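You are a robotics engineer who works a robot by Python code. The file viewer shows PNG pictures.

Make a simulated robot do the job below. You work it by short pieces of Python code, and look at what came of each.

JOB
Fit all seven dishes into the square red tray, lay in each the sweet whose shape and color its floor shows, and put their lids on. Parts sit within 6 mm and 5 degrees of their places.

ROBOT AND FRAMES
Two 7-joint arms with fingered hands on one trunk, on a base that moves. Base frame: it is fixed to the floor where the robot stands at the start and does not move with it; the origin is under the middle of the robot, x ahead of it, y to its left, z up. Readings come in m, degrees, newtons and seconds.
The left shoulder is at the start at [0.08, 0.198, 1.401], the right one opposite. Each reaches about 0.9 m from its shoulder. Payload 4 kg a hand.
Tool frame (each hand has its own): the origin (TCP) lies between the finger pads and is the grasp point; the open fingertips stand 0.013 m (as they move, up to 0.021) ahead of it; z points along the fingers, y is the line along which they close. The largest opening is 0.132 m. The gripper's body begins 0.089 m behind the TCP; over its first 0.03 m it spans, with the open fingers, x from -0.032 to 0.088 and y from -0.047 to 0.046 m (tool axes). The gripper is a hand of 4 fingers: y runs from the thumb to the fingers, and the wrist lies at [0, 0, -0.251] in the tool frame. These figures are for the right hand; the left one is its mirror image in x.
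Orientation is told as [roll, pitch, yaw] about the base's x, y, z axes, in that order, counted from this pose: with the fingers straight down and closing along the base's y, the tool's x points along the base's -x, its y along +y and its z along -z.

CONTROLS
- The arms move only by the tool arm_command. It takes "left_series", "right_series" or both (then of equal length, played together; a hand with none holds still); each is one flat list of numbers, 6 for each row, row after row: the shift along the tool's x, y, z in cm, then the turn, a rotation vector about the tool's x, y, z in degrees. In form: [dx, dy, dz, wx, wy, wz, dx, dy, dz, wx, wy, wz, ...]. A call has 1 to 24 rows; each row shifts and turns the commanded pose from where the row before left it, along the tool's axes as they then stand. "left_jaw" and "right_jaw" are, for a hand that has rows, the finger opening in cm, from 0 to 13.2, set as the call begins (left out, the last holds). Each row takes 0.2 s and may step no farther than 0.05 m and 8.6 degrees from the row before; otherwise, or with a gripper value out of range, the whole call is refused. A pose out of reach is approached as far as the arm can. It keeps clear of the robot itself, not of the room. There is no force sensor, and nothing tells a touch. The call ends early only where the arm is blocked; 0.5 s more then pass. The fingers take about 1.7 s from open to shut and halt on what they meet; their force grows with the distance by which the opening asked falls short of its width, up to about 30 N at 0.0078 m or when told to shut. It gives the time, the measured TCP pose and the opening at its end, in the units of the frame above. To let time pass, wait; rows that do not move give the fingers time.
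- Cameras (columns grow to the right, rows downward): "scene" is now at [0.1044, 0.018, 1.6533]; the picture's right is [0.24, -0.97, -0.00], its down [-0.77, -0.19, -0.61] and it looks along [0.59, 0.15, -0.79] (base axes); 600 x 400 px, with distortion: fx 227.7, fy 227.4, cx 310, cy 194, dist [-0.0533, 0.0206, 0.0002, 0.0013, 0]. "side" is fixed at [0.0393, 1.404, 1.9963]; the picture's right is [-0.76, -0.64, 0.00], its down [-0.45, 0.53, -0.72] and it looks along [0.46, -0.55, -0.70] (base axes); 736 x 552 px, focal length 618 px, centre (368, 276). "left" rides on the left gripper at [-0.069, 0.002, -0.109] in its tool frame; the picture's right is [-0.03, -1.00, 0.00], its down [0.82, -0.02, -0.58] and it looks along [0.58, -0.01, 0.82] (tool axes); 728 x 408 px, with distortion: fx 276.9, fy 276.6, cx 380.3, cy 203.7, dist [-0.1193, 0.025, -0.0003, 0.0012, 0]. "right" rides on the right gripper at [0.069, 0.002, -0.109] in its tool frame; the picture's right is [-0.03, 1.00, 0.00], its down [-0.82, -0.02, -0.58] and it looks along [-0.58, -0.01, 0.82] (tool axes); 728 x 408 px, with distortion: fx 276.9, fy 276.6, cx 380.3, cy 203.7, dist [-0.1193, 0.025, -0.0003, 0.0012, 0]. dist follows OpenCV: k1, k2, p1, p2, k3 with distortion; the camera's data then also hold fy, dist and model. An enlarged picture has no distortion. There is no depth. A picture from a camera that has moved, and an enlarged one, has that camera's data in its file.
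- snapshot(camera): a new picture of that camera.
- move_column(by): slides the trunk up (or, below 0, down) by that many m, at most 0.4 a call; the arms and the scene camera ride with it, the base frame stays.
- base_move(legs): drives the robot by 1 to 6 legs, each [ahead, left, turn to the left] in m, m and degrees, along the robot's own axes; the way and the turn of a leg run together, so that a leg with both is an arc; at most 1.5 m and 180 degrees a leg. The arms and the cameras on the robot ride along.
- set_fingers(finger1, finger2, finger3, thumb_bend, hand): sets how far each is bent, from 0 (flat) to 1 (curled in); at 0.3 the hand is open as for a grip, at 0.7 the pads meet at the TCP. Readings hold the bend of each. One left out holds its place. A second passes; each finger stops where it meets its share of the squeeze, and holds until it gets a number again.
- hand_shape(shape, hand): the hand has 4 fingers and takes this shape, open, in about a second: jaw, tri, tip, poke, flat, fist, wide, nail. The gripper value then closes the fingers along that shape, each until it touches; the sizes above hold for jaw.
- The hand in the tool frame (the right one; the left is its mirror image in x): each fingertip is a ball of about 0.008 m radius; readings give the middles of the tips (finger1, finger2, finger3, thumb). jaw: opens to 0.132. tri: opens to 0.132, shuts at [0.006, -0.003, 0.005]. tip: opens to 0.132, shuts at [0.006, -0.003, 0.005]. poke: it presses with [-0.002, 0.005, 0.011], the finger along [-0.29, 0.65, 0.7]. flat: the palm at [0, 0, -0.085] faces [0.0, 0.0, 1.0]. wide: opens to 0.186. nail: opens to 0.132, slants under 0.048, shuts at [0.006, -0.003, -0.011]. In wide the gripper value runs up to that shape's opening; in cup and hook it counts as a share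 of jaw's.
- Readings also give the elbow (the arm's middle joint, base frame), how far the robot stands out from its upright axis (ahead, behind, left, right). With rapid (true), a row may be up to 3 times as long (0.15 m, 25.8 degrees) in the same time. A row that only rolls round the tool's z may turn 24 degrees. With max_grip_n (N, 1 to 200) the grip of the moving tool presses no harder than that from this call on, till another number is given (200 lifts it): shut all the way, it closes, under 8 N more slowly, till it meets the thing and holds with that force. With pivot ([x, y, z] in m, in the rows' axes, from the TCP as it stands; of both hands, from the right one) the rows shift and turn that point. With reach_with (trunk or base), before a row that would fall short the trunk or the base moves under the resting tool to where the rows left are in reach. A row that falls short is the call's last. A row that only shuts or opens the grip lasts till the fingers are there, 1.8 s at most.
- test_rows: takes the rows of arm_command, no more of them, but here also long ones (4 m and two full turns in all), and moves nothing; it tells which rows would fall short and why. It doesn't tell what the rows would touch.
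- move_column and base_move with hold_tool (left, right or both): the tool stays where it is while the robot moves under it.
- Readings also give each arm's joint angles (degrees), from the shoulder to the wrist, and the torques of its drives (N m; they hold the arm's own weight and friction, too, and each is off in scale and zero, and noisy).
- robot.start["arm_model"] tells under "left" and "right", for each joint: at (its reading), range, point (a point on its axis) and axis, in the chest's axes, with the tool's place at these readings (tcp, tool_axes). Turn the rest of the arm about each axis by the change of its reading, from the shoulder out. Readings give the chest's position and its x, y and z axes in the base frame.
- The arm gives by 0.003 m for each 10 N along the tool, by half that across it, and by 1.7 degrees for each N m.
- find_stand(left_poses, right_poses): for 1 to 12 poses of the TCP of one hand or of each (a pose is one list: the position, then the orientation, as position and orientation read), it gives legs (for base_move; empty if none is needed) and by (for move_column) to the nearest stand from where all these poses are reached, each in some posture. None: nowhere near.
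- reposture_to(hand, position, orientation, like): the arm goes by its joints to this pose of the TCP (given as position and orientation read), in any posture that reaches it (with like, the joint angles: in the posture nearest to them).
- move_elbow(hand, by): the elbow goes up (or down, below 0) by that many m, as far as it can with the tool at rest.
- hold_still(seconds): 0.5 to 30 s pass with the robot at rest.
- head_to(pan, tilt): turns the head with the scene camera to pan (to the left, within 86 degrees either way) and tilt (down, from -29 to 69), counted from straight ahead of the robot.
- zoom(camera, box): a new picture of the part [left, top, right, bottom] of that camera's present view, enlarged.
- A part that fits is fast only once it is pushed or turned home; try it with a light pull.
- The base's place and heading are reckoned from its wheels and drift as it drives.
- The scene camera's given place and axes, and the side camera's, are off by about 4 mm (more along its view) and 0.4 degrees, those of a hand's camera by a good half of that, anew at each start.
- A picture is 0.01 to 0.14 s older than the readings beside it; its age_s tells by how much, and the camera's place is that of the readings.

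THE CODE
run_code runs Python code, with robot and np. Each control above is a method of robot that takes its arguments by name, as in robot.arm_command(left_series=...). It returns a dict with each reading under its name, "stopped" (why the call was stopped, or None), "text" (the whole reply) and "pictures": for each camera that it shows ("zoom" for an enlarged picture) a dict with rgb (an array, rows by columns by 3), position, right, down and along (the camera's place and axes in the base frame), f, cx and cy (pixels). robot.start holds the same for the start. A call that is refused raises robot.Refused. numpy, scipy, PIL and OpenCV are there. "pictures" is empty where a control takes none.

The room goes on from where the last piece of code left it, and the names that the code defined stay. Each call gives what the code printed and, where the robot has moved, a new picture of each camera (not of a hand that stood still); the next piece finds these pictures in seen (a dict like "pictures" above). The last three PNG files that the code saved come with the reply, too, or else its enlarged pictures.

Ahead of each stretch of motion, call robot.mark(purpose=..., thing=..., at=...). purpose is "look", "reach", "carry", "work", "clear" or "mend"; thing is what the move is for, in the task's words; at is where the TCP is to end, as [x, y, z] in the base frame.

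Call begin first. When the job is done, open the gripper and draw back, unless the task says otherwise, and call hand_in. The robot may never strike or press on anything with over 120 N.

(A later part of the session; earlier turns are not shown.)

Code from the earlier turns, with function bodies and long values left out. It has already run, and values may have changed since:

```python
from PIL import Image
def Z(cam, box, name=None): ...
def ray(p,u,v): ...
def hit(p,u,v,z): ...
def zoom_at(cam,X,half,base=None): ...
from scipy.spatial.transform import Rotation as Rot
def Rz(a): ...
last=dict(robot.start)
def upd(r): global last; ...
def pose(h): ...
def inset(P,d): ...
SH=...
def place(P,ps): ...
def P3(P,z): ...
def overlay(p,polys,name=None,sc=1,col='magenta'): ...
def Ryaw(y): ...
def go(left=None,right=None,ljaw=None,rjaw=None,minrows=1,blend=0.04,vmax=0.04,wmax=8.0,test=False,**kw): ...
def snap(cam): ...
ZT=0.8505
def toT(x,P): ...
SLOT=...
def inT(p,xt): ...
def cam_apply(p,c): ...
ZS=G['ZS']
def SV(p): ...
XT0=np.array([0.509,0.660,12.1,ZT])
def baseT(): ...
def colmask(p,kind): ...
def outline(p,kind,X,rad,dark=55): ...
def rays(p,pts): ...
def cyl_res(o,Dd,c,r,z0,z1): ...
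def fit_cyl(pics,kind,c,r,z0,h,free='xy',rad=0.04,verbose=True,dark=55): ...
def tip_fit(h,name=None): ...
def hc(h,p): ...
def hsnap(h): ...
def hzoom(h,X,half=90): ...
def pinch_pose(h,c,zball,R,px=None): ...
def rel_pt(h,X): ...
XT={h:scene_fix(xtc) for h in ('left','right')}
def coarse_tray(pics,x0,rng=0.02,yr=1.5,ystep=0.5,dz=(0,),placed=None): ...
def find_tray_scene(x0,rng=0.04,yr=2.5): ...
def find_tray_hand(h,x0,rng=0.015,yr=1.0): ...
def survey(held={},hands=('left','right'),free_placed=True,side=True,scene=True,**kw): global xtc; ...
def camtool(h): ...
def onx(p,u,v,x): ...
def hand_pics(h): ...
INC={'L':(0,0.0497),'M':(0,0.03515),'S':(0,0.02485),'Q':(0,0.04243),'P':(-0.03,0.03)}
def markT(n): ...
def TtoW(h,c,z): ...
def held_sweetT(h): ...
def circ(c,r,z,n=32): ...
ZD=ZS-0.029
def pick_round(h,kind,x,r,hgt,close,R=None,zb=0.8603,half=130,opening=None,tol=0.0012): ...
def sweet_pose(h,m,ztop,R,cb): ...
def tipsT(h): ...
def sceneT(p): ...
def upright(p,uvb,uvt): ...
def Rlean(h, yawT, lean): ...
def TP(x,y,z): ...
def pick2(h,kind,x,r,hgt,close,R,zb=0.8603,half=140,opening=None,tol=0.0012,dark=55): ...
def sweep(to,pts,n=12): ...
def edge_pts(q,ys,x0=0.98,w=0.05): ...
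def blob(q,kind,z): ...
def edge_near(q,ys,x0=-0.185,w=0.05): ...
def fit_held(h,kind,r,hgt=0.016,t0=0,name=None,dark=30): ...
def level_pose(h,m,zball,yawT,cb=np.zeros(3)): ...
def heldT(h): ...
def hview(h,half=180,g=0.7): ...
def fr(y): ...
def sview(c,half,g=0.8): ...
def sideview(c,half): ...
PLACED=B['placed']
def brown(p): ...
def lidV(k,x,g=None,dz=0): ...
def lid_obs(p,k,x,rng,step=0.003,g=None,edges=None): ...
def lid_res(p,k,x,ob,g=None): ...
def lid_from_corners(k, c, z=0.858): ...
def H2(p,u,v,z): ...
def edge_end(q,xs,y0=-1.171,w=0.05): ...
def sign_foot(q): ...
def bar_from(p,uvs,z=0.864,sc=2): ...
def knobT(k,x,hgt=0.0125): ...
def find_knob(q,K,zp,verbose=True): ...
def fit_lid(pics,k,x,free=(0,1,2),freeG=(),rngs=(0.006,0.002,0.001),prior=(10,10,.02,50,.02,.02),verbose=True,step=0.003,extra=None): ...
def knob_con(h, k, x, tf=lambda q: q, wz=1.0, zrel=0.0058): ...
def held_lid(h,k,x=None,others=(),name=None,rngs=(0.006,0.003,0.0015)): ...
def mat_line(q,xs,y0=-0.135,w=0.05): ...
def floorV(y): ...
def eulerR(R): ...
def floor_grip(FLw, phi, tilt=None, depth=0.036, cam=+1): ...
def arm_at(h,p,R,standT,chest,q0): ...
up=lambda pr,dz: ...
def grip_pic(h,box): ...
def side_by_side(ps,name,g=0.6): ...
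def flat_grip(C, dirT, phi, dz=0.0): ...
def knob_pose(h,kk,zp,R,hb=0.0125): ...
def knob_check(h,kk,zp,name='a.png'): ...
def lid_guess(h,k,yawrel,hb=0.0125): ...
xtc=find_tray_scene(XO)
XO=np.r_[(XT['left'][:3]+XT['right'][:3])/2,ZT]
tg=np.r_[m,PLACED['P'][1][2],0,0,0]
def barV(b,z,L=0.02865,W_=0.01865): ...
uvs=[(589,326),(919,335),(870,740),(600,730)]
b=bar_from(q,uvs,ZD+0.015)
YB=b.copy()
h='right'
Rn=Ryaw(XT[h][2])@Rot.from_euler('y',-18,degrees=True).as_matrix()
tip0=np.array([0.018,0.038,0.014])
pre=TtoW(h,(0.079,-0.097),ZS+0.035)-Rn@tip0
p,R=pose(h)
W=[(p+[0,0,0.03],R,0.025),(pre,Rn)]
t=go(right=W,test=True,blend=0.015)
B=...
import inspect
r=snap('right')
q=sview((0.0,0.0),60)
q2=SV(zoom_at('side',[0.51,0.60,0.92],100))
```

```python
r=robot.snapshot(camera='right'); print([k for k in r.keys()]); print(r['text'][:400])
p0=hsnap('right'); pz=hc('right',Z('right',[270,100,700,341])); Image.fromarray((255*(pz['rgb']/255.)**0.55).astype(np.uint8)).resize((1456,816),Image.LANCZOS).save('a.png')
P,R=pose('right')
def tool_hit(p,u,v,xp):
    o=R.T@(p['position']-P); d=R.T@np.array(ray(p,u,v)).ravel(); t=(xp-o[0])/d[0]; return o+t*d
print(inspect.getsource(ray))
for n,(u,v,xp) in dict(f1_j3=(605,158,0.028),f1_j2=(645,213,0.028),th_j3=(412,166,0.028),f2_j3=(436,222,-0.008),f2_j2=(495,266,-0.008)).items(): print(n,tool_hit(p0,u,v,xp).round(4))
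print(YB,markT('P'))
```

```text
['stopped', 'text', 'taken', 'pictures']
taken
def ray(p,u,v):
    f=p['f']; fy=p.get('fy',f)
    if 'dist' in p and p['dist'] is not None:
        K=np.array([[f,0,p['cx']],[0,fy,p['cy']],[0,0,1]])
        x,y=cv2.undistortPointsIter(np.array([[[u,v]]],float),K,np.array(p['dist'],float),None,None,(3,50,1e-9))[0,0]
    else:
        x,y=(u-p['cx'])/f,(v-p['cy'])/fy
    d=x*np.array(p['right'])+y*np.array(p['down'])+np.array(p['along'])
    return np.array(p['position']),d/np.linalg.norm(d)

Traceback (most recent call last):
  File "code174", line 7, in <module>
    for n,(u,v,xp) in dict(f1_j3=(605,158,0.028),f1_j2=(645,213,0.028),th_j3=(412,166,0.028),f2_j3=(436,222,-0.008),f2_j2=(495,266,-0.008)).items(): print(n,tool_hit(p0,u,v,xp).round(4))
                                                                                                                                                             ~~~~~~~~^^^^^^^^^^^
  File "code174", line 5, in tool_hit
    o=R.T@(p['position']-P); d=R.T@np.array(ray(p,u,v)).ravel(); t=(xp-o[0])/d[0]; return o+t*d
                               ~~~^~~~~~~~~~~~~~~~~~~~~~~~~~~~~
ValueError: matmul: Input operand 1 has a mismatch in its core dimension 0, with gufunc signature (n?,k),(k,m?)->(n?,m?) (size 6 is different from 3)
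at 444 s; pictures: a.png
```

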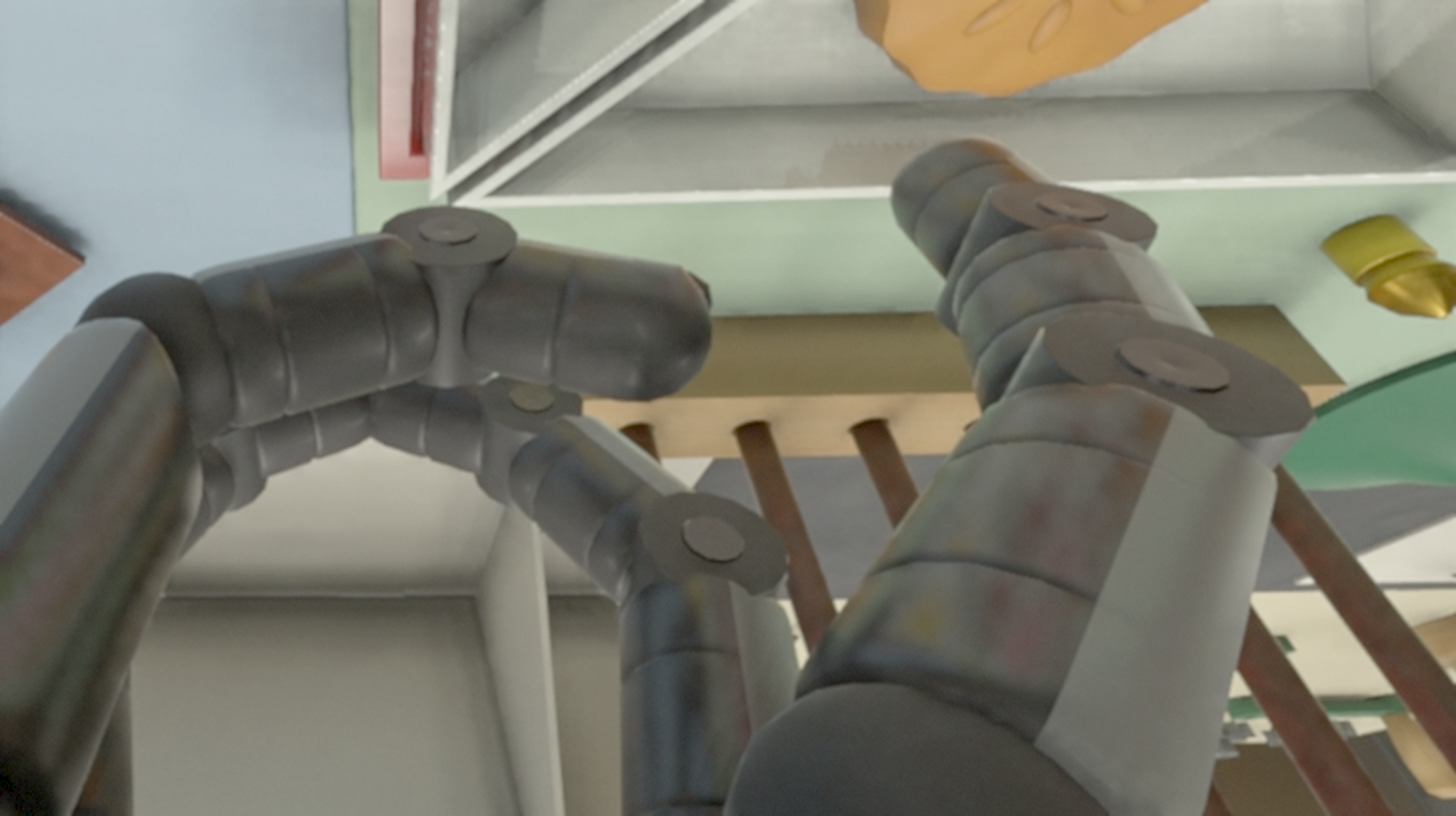

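```python
def tool_hit(p,u,v,xp):
    o,d=ray(p,u,v); o=R.T@(o-P); d=R.T@d; t=(xp-o[0])/d[0]; return o+t*d
s=1456/pz['rgb'].shape[1]
for n,(u,v,xp) in dict(f1_j3=(1072,207,0.027),f1_j2=(1173,365,0.028),th_j3=(448,231,0.027),f2_j3=(532,398,-0.009),f2_j2=(712,540,-0.008)).items(): print(n,tool_hit(pz,u/s,v/s,xp).round(4))
print(YB,markT('P'))
overlay(pz,[np.array([P+R@(np.array(t)+0.008*np.array([0,np.cos(a),np.sin(a)])) for a in np.linspace(0,6.28,16)]) for t in last['right_fingertips']],'a.png',sc=2,col='cyan')
```

```text
f1_j3 [ 0.027   0.0794 -0.0223]
f1_j2 [ 0.028   0.0648 -0.0536]
th_j3 [ 0.027   0.0079 -0.0246]
f2_j3 [-0.009   0.0235 -0.0104]
f2_j2 [-0.008   0.0401 -0.0399]
[  0.0386  -0.0933 176.1514] [ 0.0297 -0.0906]
at 444 s; pictures: a.png
```

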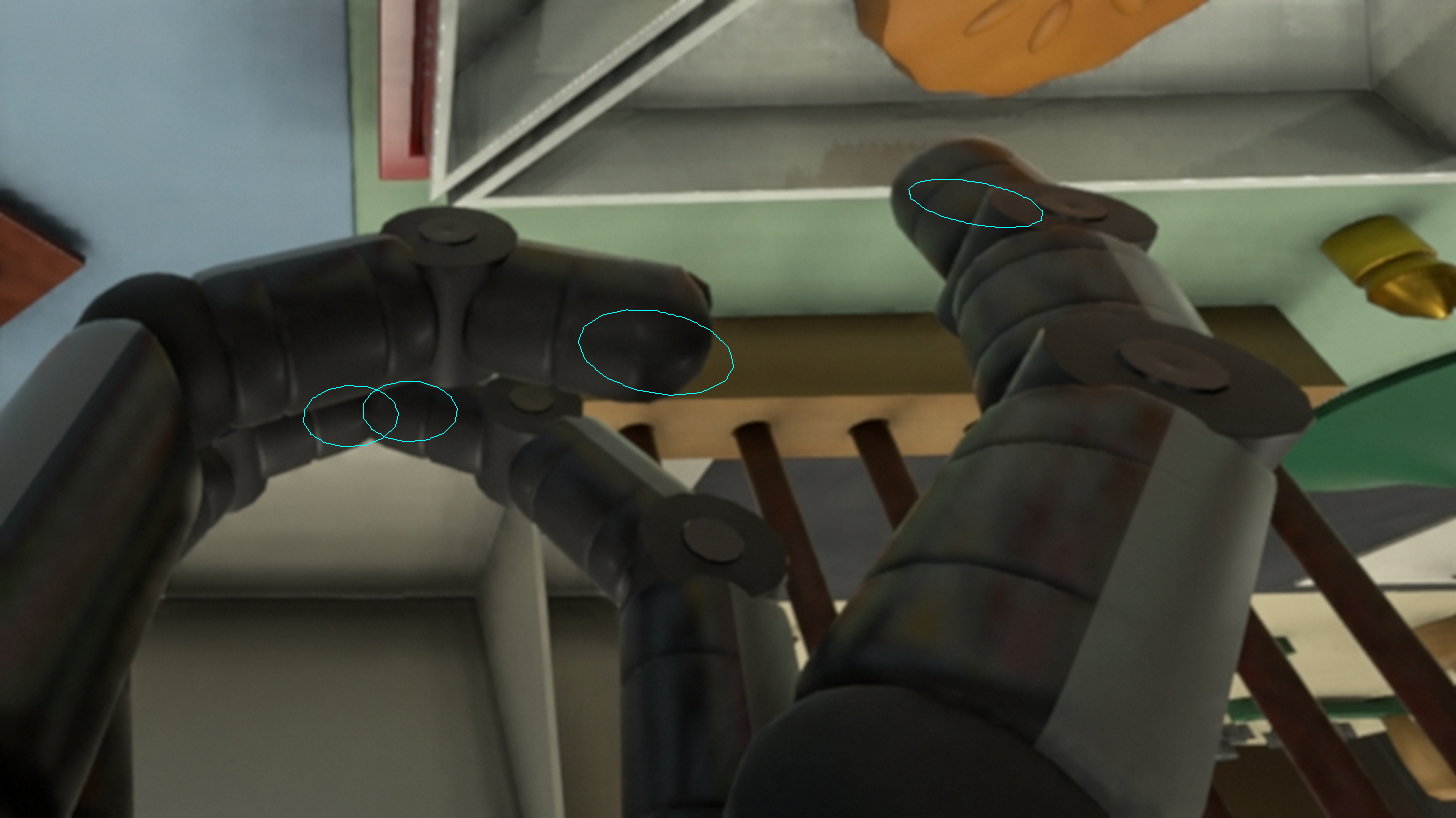

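```python
h='right'
def Rnudge(roll=20,lean=12):
    a=XT['right'][2]
    return Rot.from_euler('z',a,degrees=True).as_matrix()@Rot.from_euler('x',-roll,degrees=True).as_matrix()@Rot.from_euler('y',-lean,degrees=True).as_matrix()@Ryaw(0)
Rq=Rnudge(); print(Rq.round(3))
tip1=np.array(last['right_fingertips'][0])
def tip_pose(t,Rr,h='right'):
    t=np.array(t)-B['cams'][h][:3]; w=np.r_[XT[h][:2]+Rz(XT[h][2])@t[:2],t[2]-ZT+XT[h][3]]
    return w-Rr@tip1,Rr
pts=np.array(last['right_fingertips']+[[0.018,0.0794,-0.0223],[0.018,0.0648,-0.0536],[-0.018,0.0235,-0.0104],[0.069,0.002,-0.109],[0,0,-0.251]])
pp,_=tip_pose((0.079,-0.101,0.8724),Rq)
print(np.array([np.r_[toT(XT[h],x),x[2]-XT[h][3]+ZT] for x in pp+pts@Rq.T]).round(4)); print(B['cams']['right'])
hov=tip_pose((0.0765,-0.102,0.906),Rq)
t=go(right=[hov,(pp,Rq)],test=True)
```

```text
[[-0.901 -0.307  0.306]
 [-0.387  0.888 -0.248]
 [-0.195 -0.342 -0.919]]
[[ 0.0805 -0.1021  0.8729]
 [ 0.1161 -0.1736  0.9062]
 [ 0.116  -0.1826  0.9104]
 [ 0.074  -0.1421  0.9222]
 [ 0.0768 -0.0997  0.8926]
 [ 0.0703 -0.1029  0.9264]
 [ 0.1145 -0.1536  0.9079]
 [ 0.0089 -0.147   0.9888]
 [ 0.0469 -0.0965  1.1335]]
[-0.0015  0.0011 -0.0005 -0.2064 -0.4138 -0.1668]
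5 rows; every row is in reach
right fingertips at the last pose, as now bent (base frame): [[0.468, 0.577, 0.874], [0.525, 0.52, 0.908], [0.528, 0.511, 0.911], [0.474, 0.536, 0.924]]
at 444 s; pictures: scene, side
```

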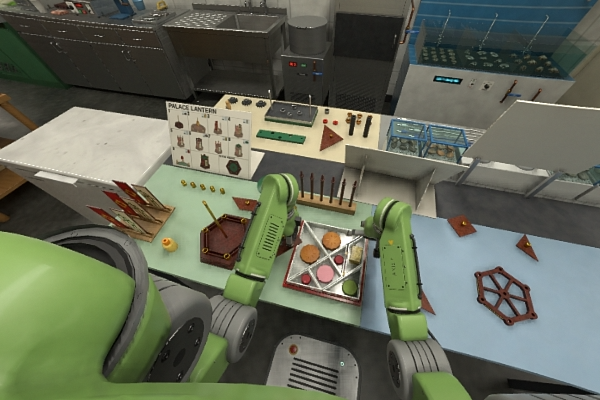

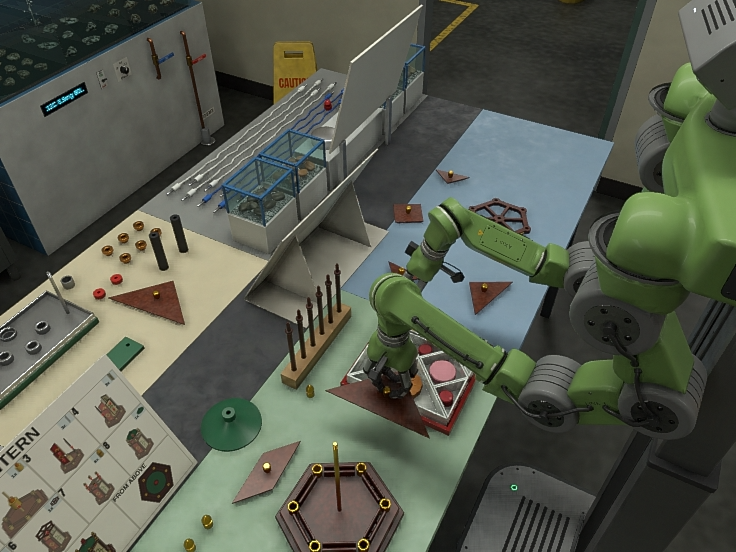

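```python
robot.mark(purpose='mend',thing='yellow sweet in the parallelogram dish',at=[float(v) for v in pp])
go(right=[hov])
print(tipsT('right').round(4))
def tipview(half=130,g=0.7):
    p,R=pose('right'); q=cam_apply(inT(hzoom('right',p+R@(tip1+[0.01,0,0.025]),half),XT['right']),B['cams']['right']); q['rgb']=(255*(q['rgb']/255.)**g).astype(np.uint8); return q
q=tipview(150); T1=tipsT('right')[0]
k,ps=PLACED['P']
overlay(q,[P3(place(inset(SH[k],0.0013),ps),ZS),P3(place(inset(SH[k],0.0039),ps),ZS),barV(YB,ZD+0.016,0.028,0.018),circ(T1[:2],0.008,T1[2]),circ((0.079,-0.101),0.008,0.8724)],'a.png',sc=2,col='cyan')
q2=sview((0.04,-0.09),28); overlay(q2,[P3(place(inset(SH[k],0.0013),ps),ZS),barV(YB,ZD+0.016,0.028,0.018),circ(T1[:2],0.008,T1[2])],'b.png',sc=2,col='cyan')
```

```text
right 4 rows; at [0.5073 0.508  0.9391] [-20.8, -11.2, 23.0] err mm [-0.8  0.4  1.1] deg [-0.38 -0.09 -0.33] gap 0.0635 q [-20, -7, 43, 71, 112, 125, 58]
[[ 0.0746 -0.0814  0.9075]
 [ 0.1115 -0.173   0.9403]
 [ 0.1114 -0.182   0.9445]
 [ 0.0686 -0.1412  0.96  ]]
at 445 s; pictures: scene, right, side, a.png, b.png
```

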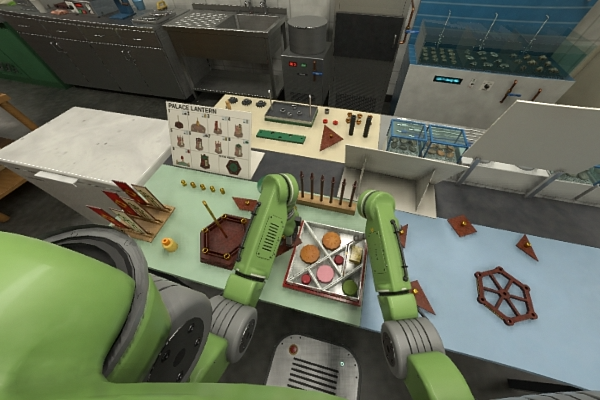

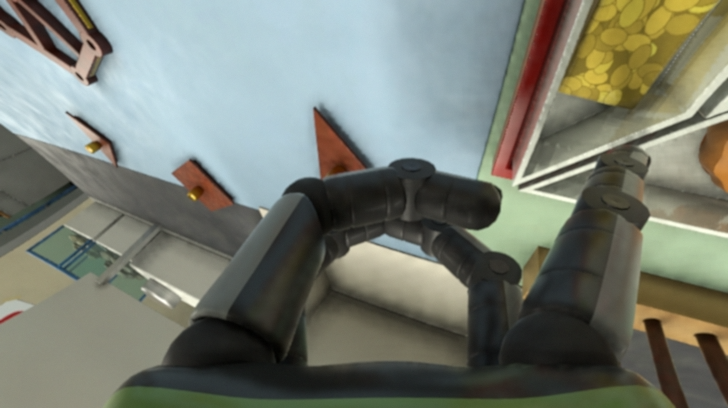

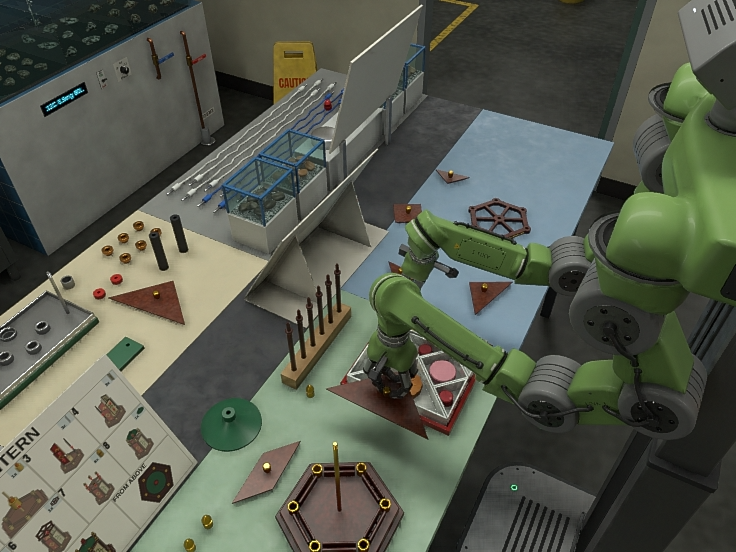

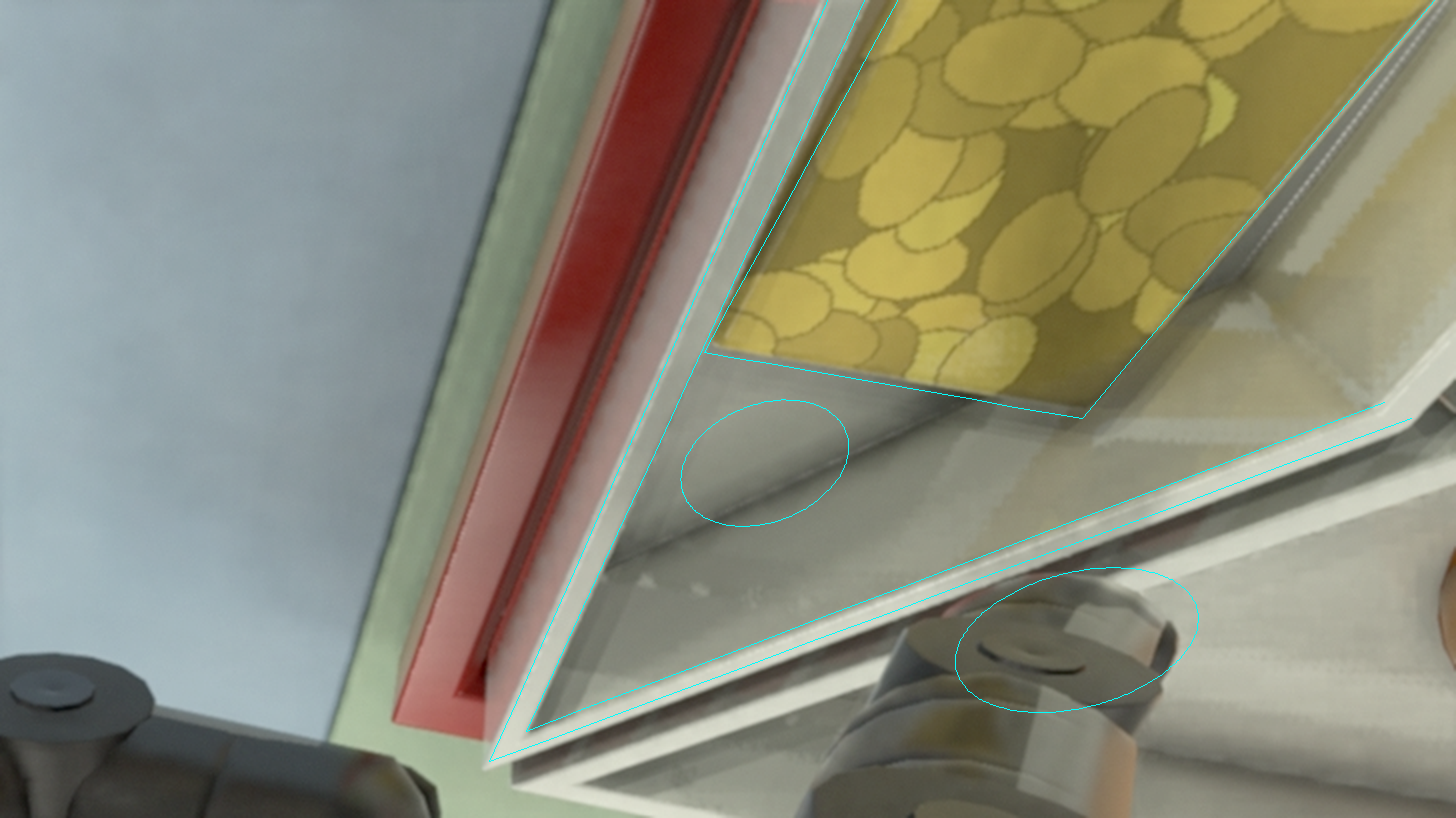

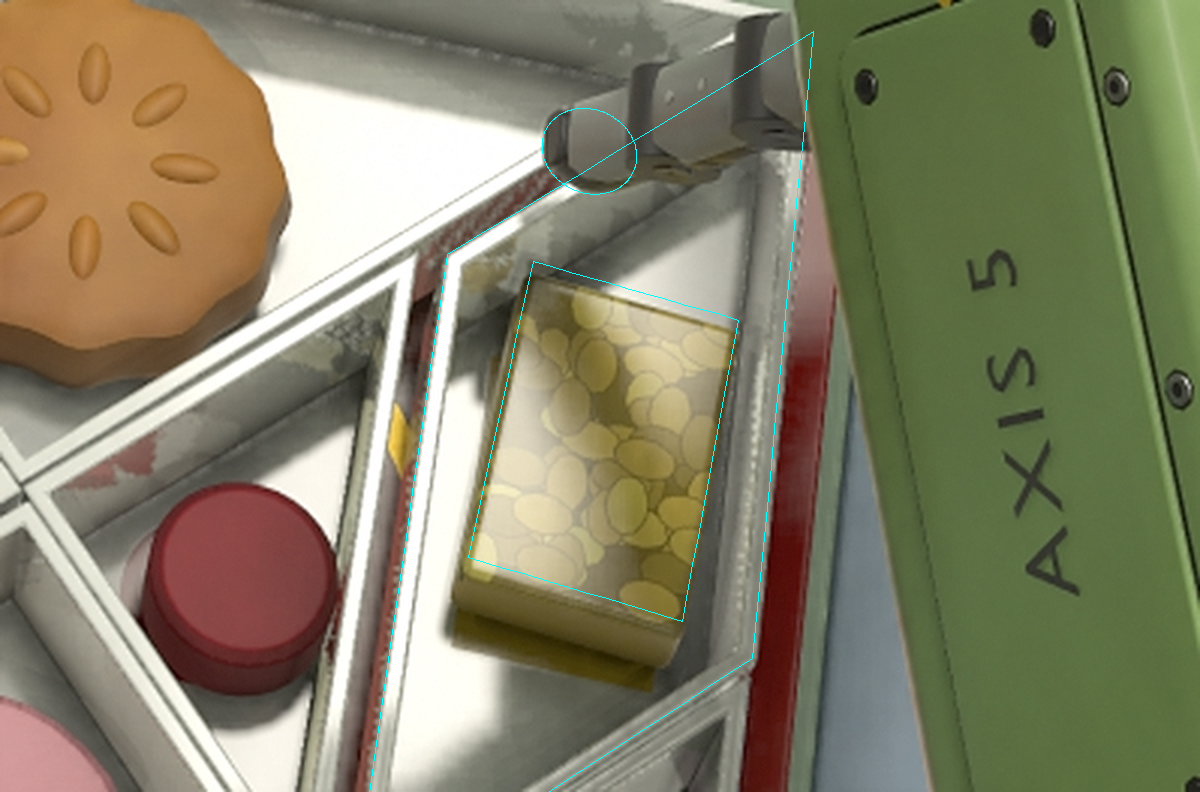

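```python
print(last['right_bend'],last['right_fingertips'],last['time_s'])
P,R=pose('right'); pz=hc('right',Z('right',[440,110,700,256])); Image.fromarray((255*(pz['rgb']/255.)**0.55).astype(np.uint8)).resize((1456,816),Image.LANCZOS).save('a.png')
p0=hsnap('right')
for n,(u,v,xp) in dict(f1_j3=(622,161,0.027),f1_j2=(615,202,0.028)).items(): print(n,tool_hit(p0,u,v,xp).round(4))
```

```text
[0.01, 0.73, 0.73, 1.0] [[0.0186, 0.1024, -0.0107], [-0.0178, 0.0053, -0.0019], [-0.0179, -0.0046, -0.0027], [0.0183, 0.028, -0.0396]] 445.4
f1_j3 [ 0.027   0.0828 -0.0263]
f1_j2 [ 0.028   0.0602 -0.052 ]
at 445 s; pictures: a.png
```

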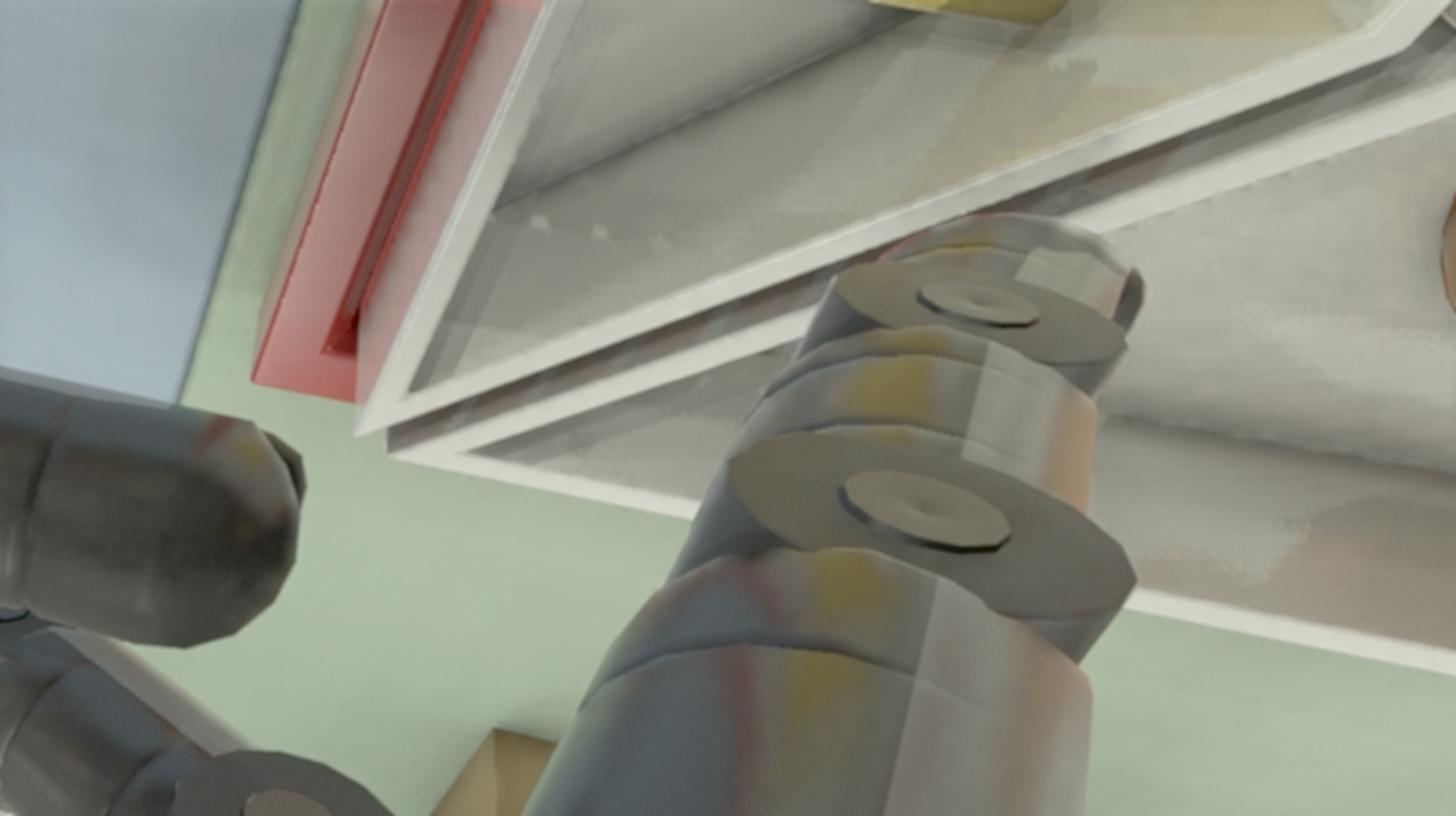

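```python
tip1=np.array(last['right_fingertips'][0]); Rq=Rnudge(38,12)
pp,_=tip_pose((0.0785,-0.1005,0.8724),Rq); hov=tip_pose((0.0768,-0.1015,0.901),Rq)
t=go(right=[hov,(pp,Rq)],test=True)
if 'every row is in reach' in t['text']:
    mid=tip_pose((0.076,-0.093,0.909),Rnudge(30,12))
    go(right=[mid,hov],blend=0.01)
    print(tipsT('right').round(4),last['right_bend'])
    q=tipview(150); T1=tipsT('right')[0]
    overlay(q,[P3(place(inset(SH[k],0.0013),ps),ZS),P3(place(inset(SH[k],0.0039),ps),ZS),barV(YB,ZD+0.016,0.028,0.018),circ(T1[:2],0.008,T1[2]),circ((0.0785,-0.1005),0.008,0.8724)],'a.png',sc=2,col='cyan')
    q2=sview((0.04,-0.09),28); overlay(q2,[P3(place(inset(SH[k],0.0013),ps),ZS),barV(YB,ZD+0.016,0.028,0.018),circ(T1[:2],0.008,T1[2])],'b.png',sc=2,col='cyan')
```

```text
4 rows; every row is in reach
right fingertips at the last pose, as now bent (base frame): [[0.468, 0.576, 0.875], [0.528, 0.516, 0.933], [0.531, 0.508, 0.939], [0.475, 0.536, 0.942]]
right 4 rows; at [0.5126 0.5024 0.9603] [-38.6, -9.7, 26.8] err mm [ 0.6 -0.4 -0.7] deg [ 0.14 -0.23  0.25] gap 0.0647 q [-27, -4, 44, 62, 92, 130, 56]
[[ 0.0778 -0.1017  0.902 ]
 [ 0.1146 -0.1791  0.9594]
 [ 0.1145 -0.1864  0.9661]
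 [ 0.0713 -0.1418  0.9699]] [0.0, 0.73, 0.73, 1.0]
at 447 s; pictures: scene, right, side, a.png, b.png
```

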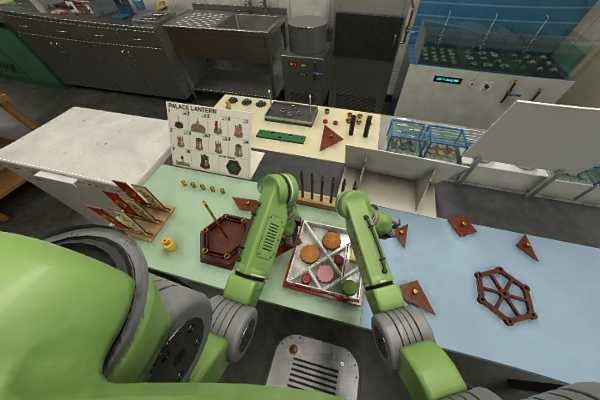

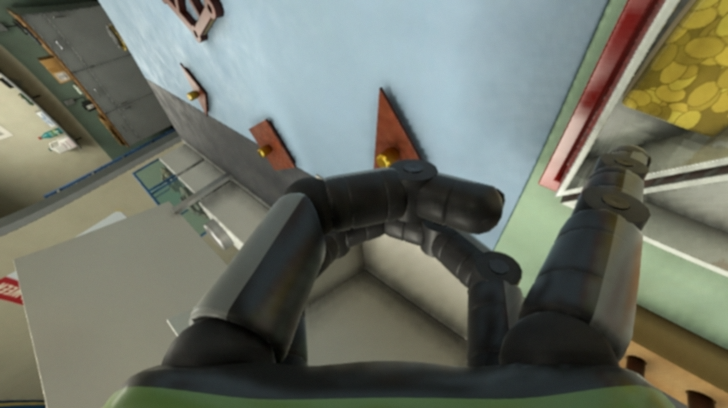

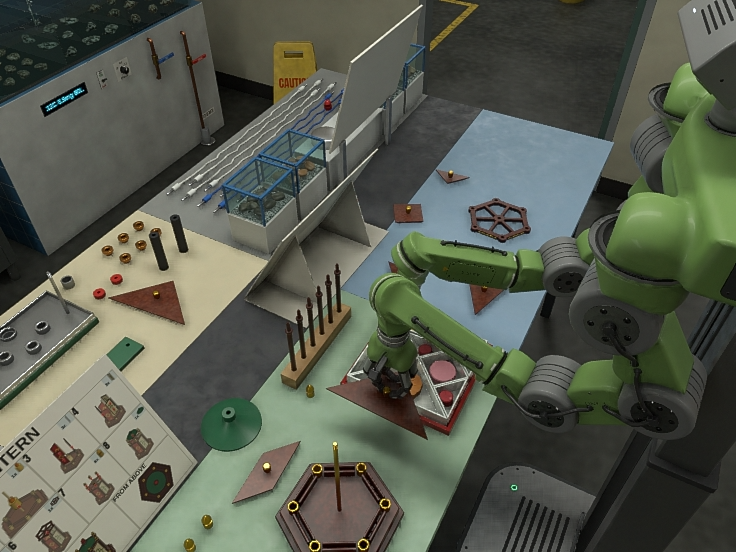

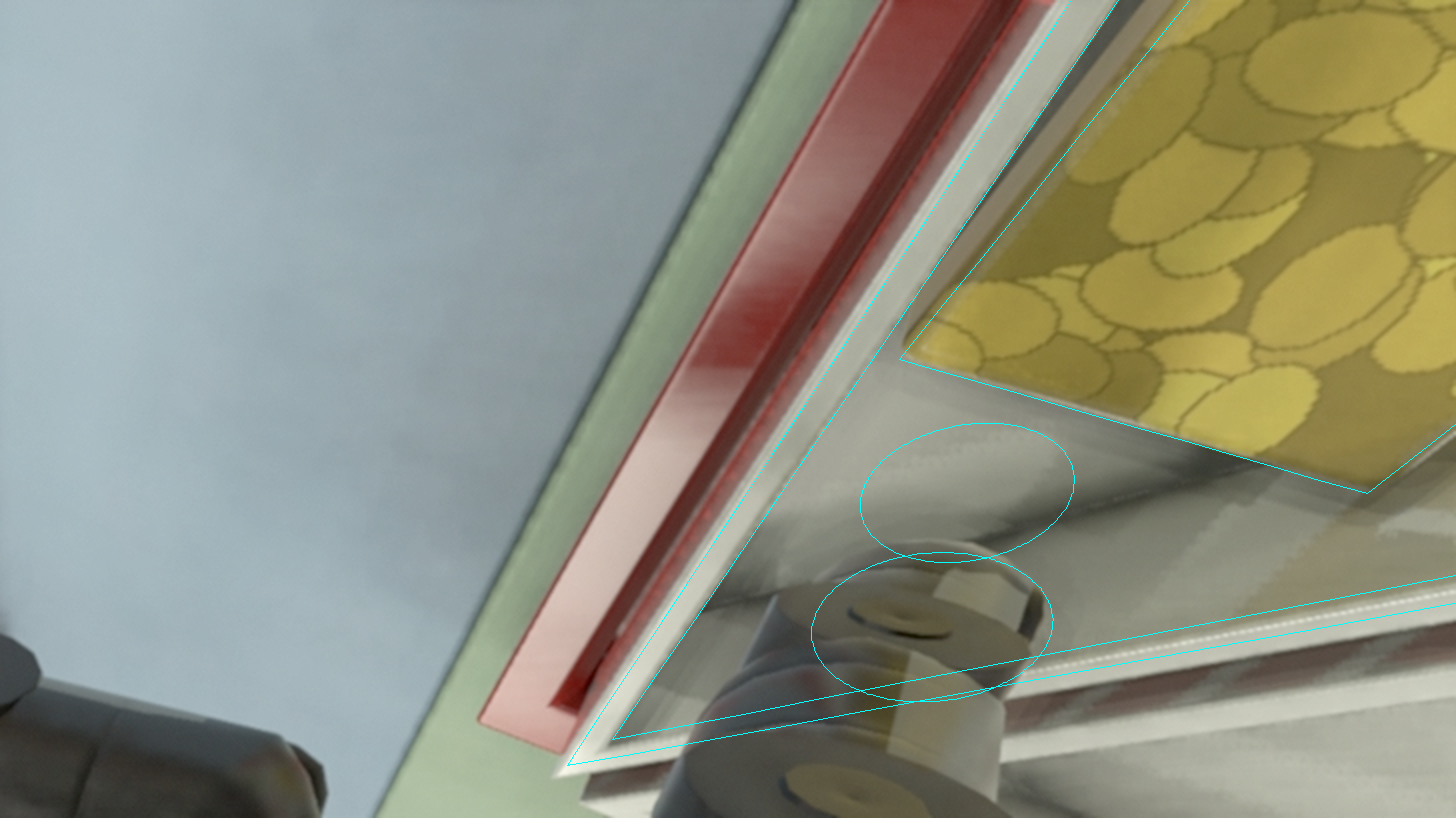

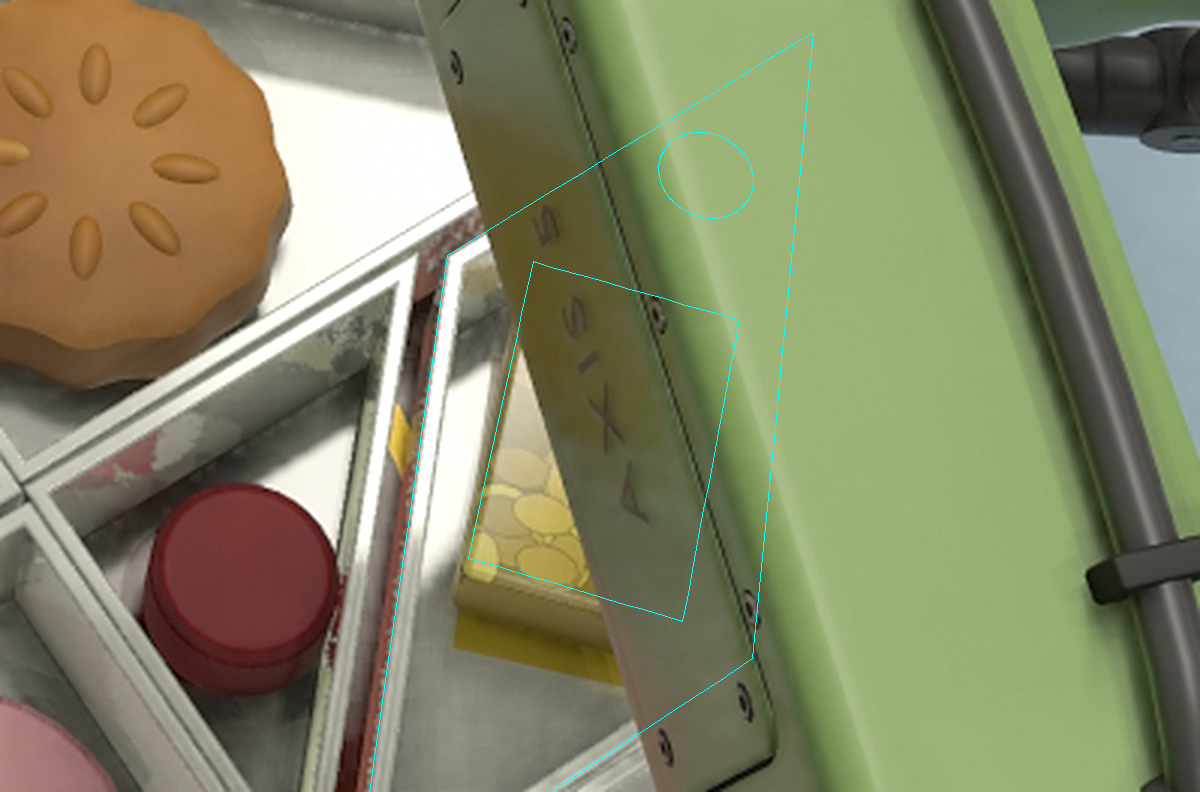

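```python
w=[tip_pose((0.0788,-0.1007,0.8724),Rq)+(0.012,),tip_pose((0.0762,-0.1007,0.8724),Rq)+(0.004,),tip_pose((0.0705,-0.0977,0.8724),Rq)+(0.003,)]
go(right=w,blend=0.001)
print(tipsT('right').round(4),last['right_bend'],last['right_fingertips'][0])
q=tipview(130); T1=tipsT('right')[0]; YM=np.r_[markT('P'),0.3]
overlay(q,[P3(place(inset(SH[k],0.0013),ps),ZS),P3(place(inset(SH[k],0.0039),ps),ZS),barV(YM,ZD+0.016,0.028,0.018),circ(T1[:2],0.008,T1[2])],'a.png',sc=2,col='cyan')
q2=sview((0.04,-0.09),28); overlay(q2,[P3(place(inset(SH[k],0.0013),ps),ZS),barV(YM,ZD+0.016,0.028,0.018)],'b.png',sc=2,col='cyan')
```

```text
right 8 rows; at [0.5038 0.5045 0.9316] [-38.7, -9.6, 26.2] err mm [-1.   0.2 -0.8] deg [ 0.   -0.19 -0.37] gap 0.0647 q [-28, -2, 40, 61, 95, 127, 62]
[[ 0.071  -0.0967  0.8731]
 [ 0.1071 -0.1744  0.9306]
 [ 0.1069 -0.1817  0.9374]
 [ 0.0642 -0.1366  0.9411]] [0.0, 0.73, 0.73, 1.0] [0.0176, 0.1017, -0.0121]
at 449 s; pictures: scene, right, side, a.png, b.png
```

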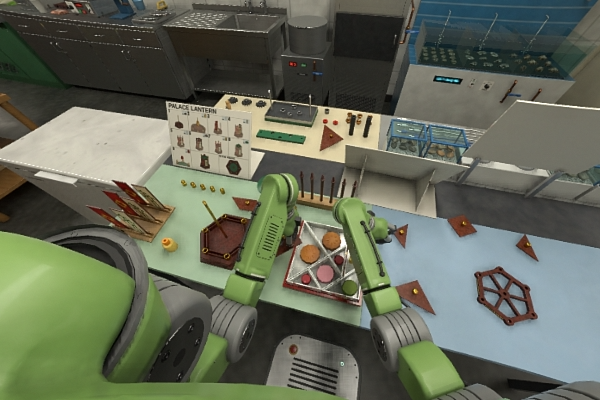

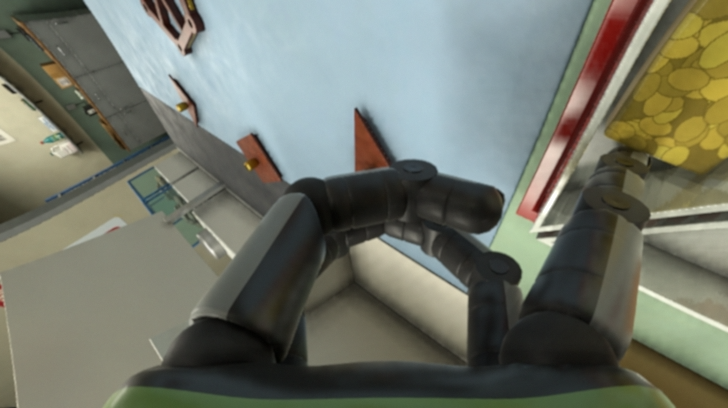

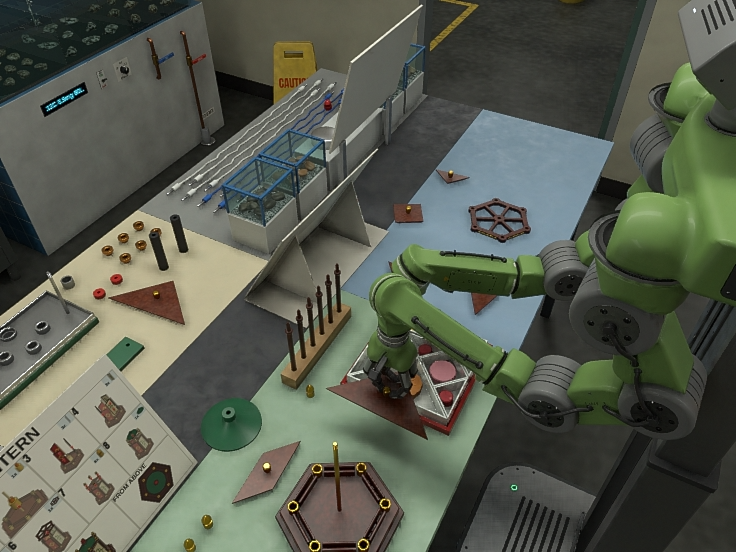

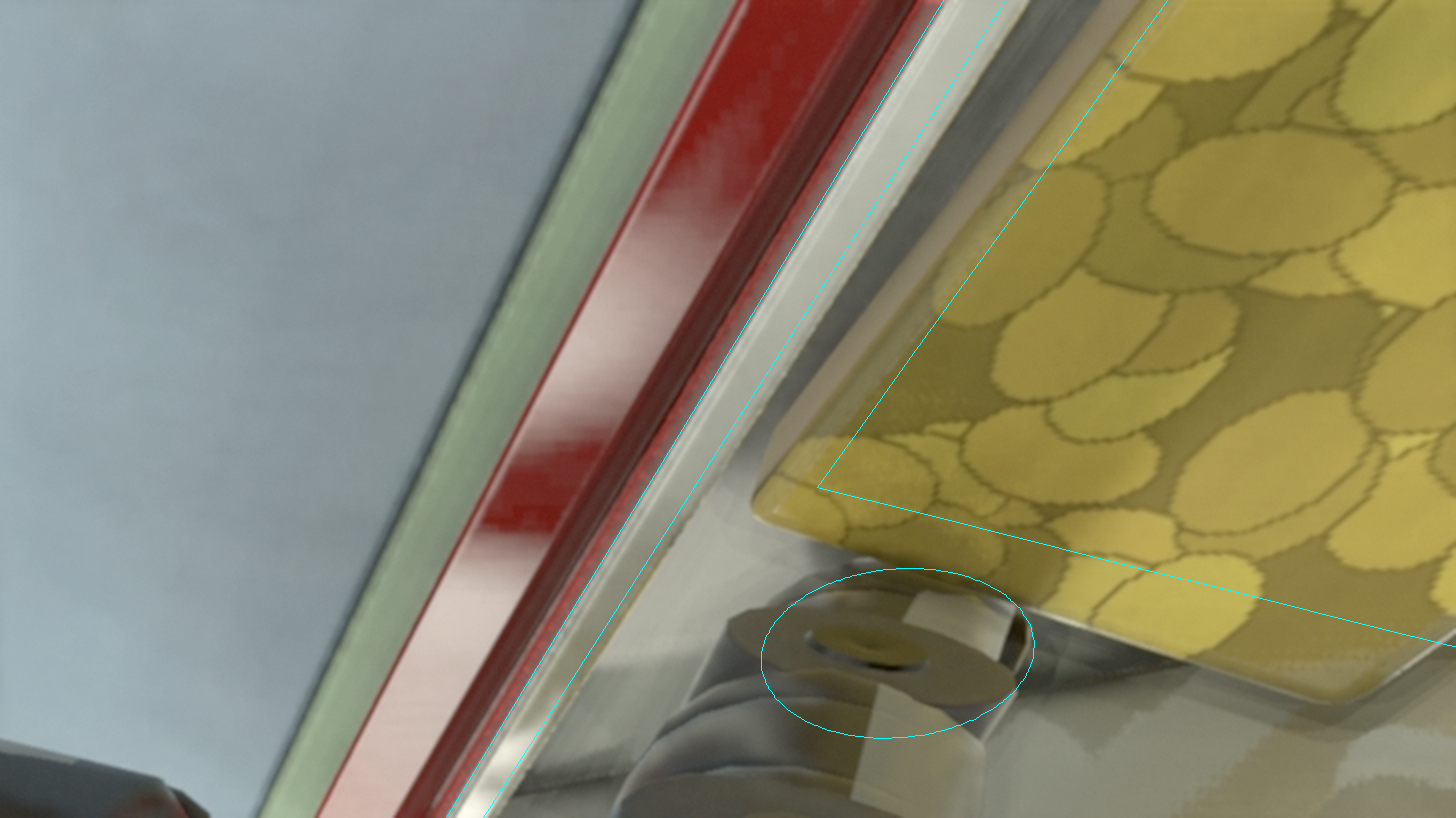

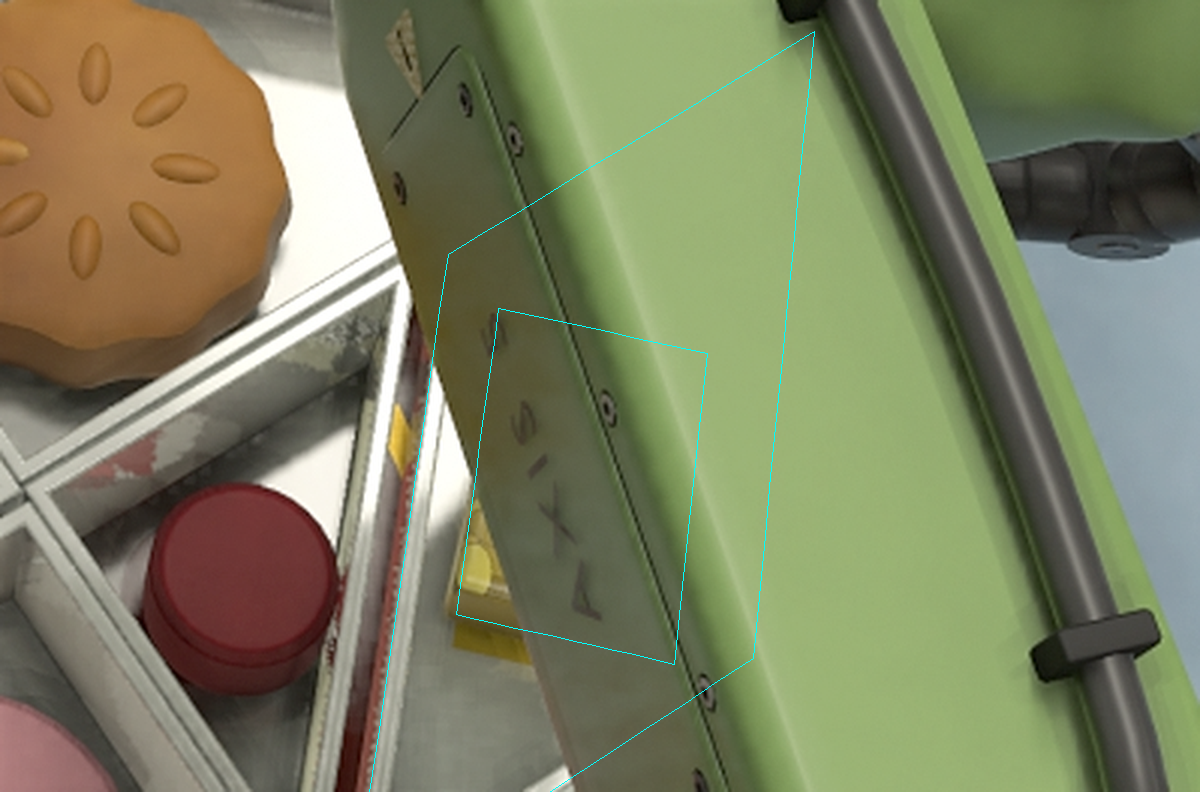

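```python
def HT(p,uv,z,sc=2): return np.array([hit(p,u/sc-0.25,v/sc-0.25,z)[:2] for u,v in uv])
e=HT(q,[(775,527),(1310,699)],ZD+0.015); l=HT(q,[(795,452),(1145,0)],ZD+0.016)
print(e.round(4),l.round(4)); d=e[1]-e[0]; print(np.degrees(np.arctan2(d[1],d[0]))-90); d=l[0]-l[1]; print(np.degrees(np.arctan2(d[1],d[0])))
print(HT(q2,[(461,590),(452,612),(455,648)],ZD+0.016).round(4),HT(q2,[(455,648),(530,664)],ZD).round(4))
```

```text
[[ 0.0621 -0.1091]
 [ 0.064  -0.0763]] [[ 0.0556 -0.1111]
 [ 0.0257 -0.1096]]
-3.302513203866127
-2.8926416473404744
[[ 0.0059 -0.0729]
 [ 0.0018 -0.072 ]
 [-0.0041 -0.0733]] [[ 0.0024 -0.0746]
 [ 0.0026 -0.0872]]
at 449 s; pictures: none, as the robot has not moved
```

```python
go(right=[tip_pose((0.0660,-0.0942,0.8724),Rq)+(0.002,)])
print(tipsT('right').round(4))
q=tipview(130); T1=tipsT('right')[0]
overlay(q,[P3(place(inset(SH[k],0.0013),ps),ZS),P3(place(inset(SH[k],0.0039),ps),ZS),barV(YM,ZD+0.016,0.028,0.018),circ(T1[:2],0.008,T1[2])],'a.png',sc=2,col='cyan')
q2=sview((0.04,-0.09),28); overlay(q2,[P3(place(inset(SH[k],0.0013),ps),ZS),barV(YM,ZD+0.016,0.028,0.018)],'b.png',sc=2,col='cyan')
```

```text
right 4 rows; at [0.5015 0.5052 0.9329] [-38.7, -9.0, 26.7] err mm [ 2.1 -0.9  0.5] deg [-0.27  0.35  0.13] gap 0.0648 q [-28, -3, 40, 61, 94, 128, 61]
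[[ 0.0677 -0.0955  0.8745]
 [ 0.1051 -0.1729  0.9317]
 [ 0.1051 -0.1802  0.9385]
 [ 0.062  -0.1354  0.9427]]
at 450 s; pictures: scene, right, side, a.png, b.png
```

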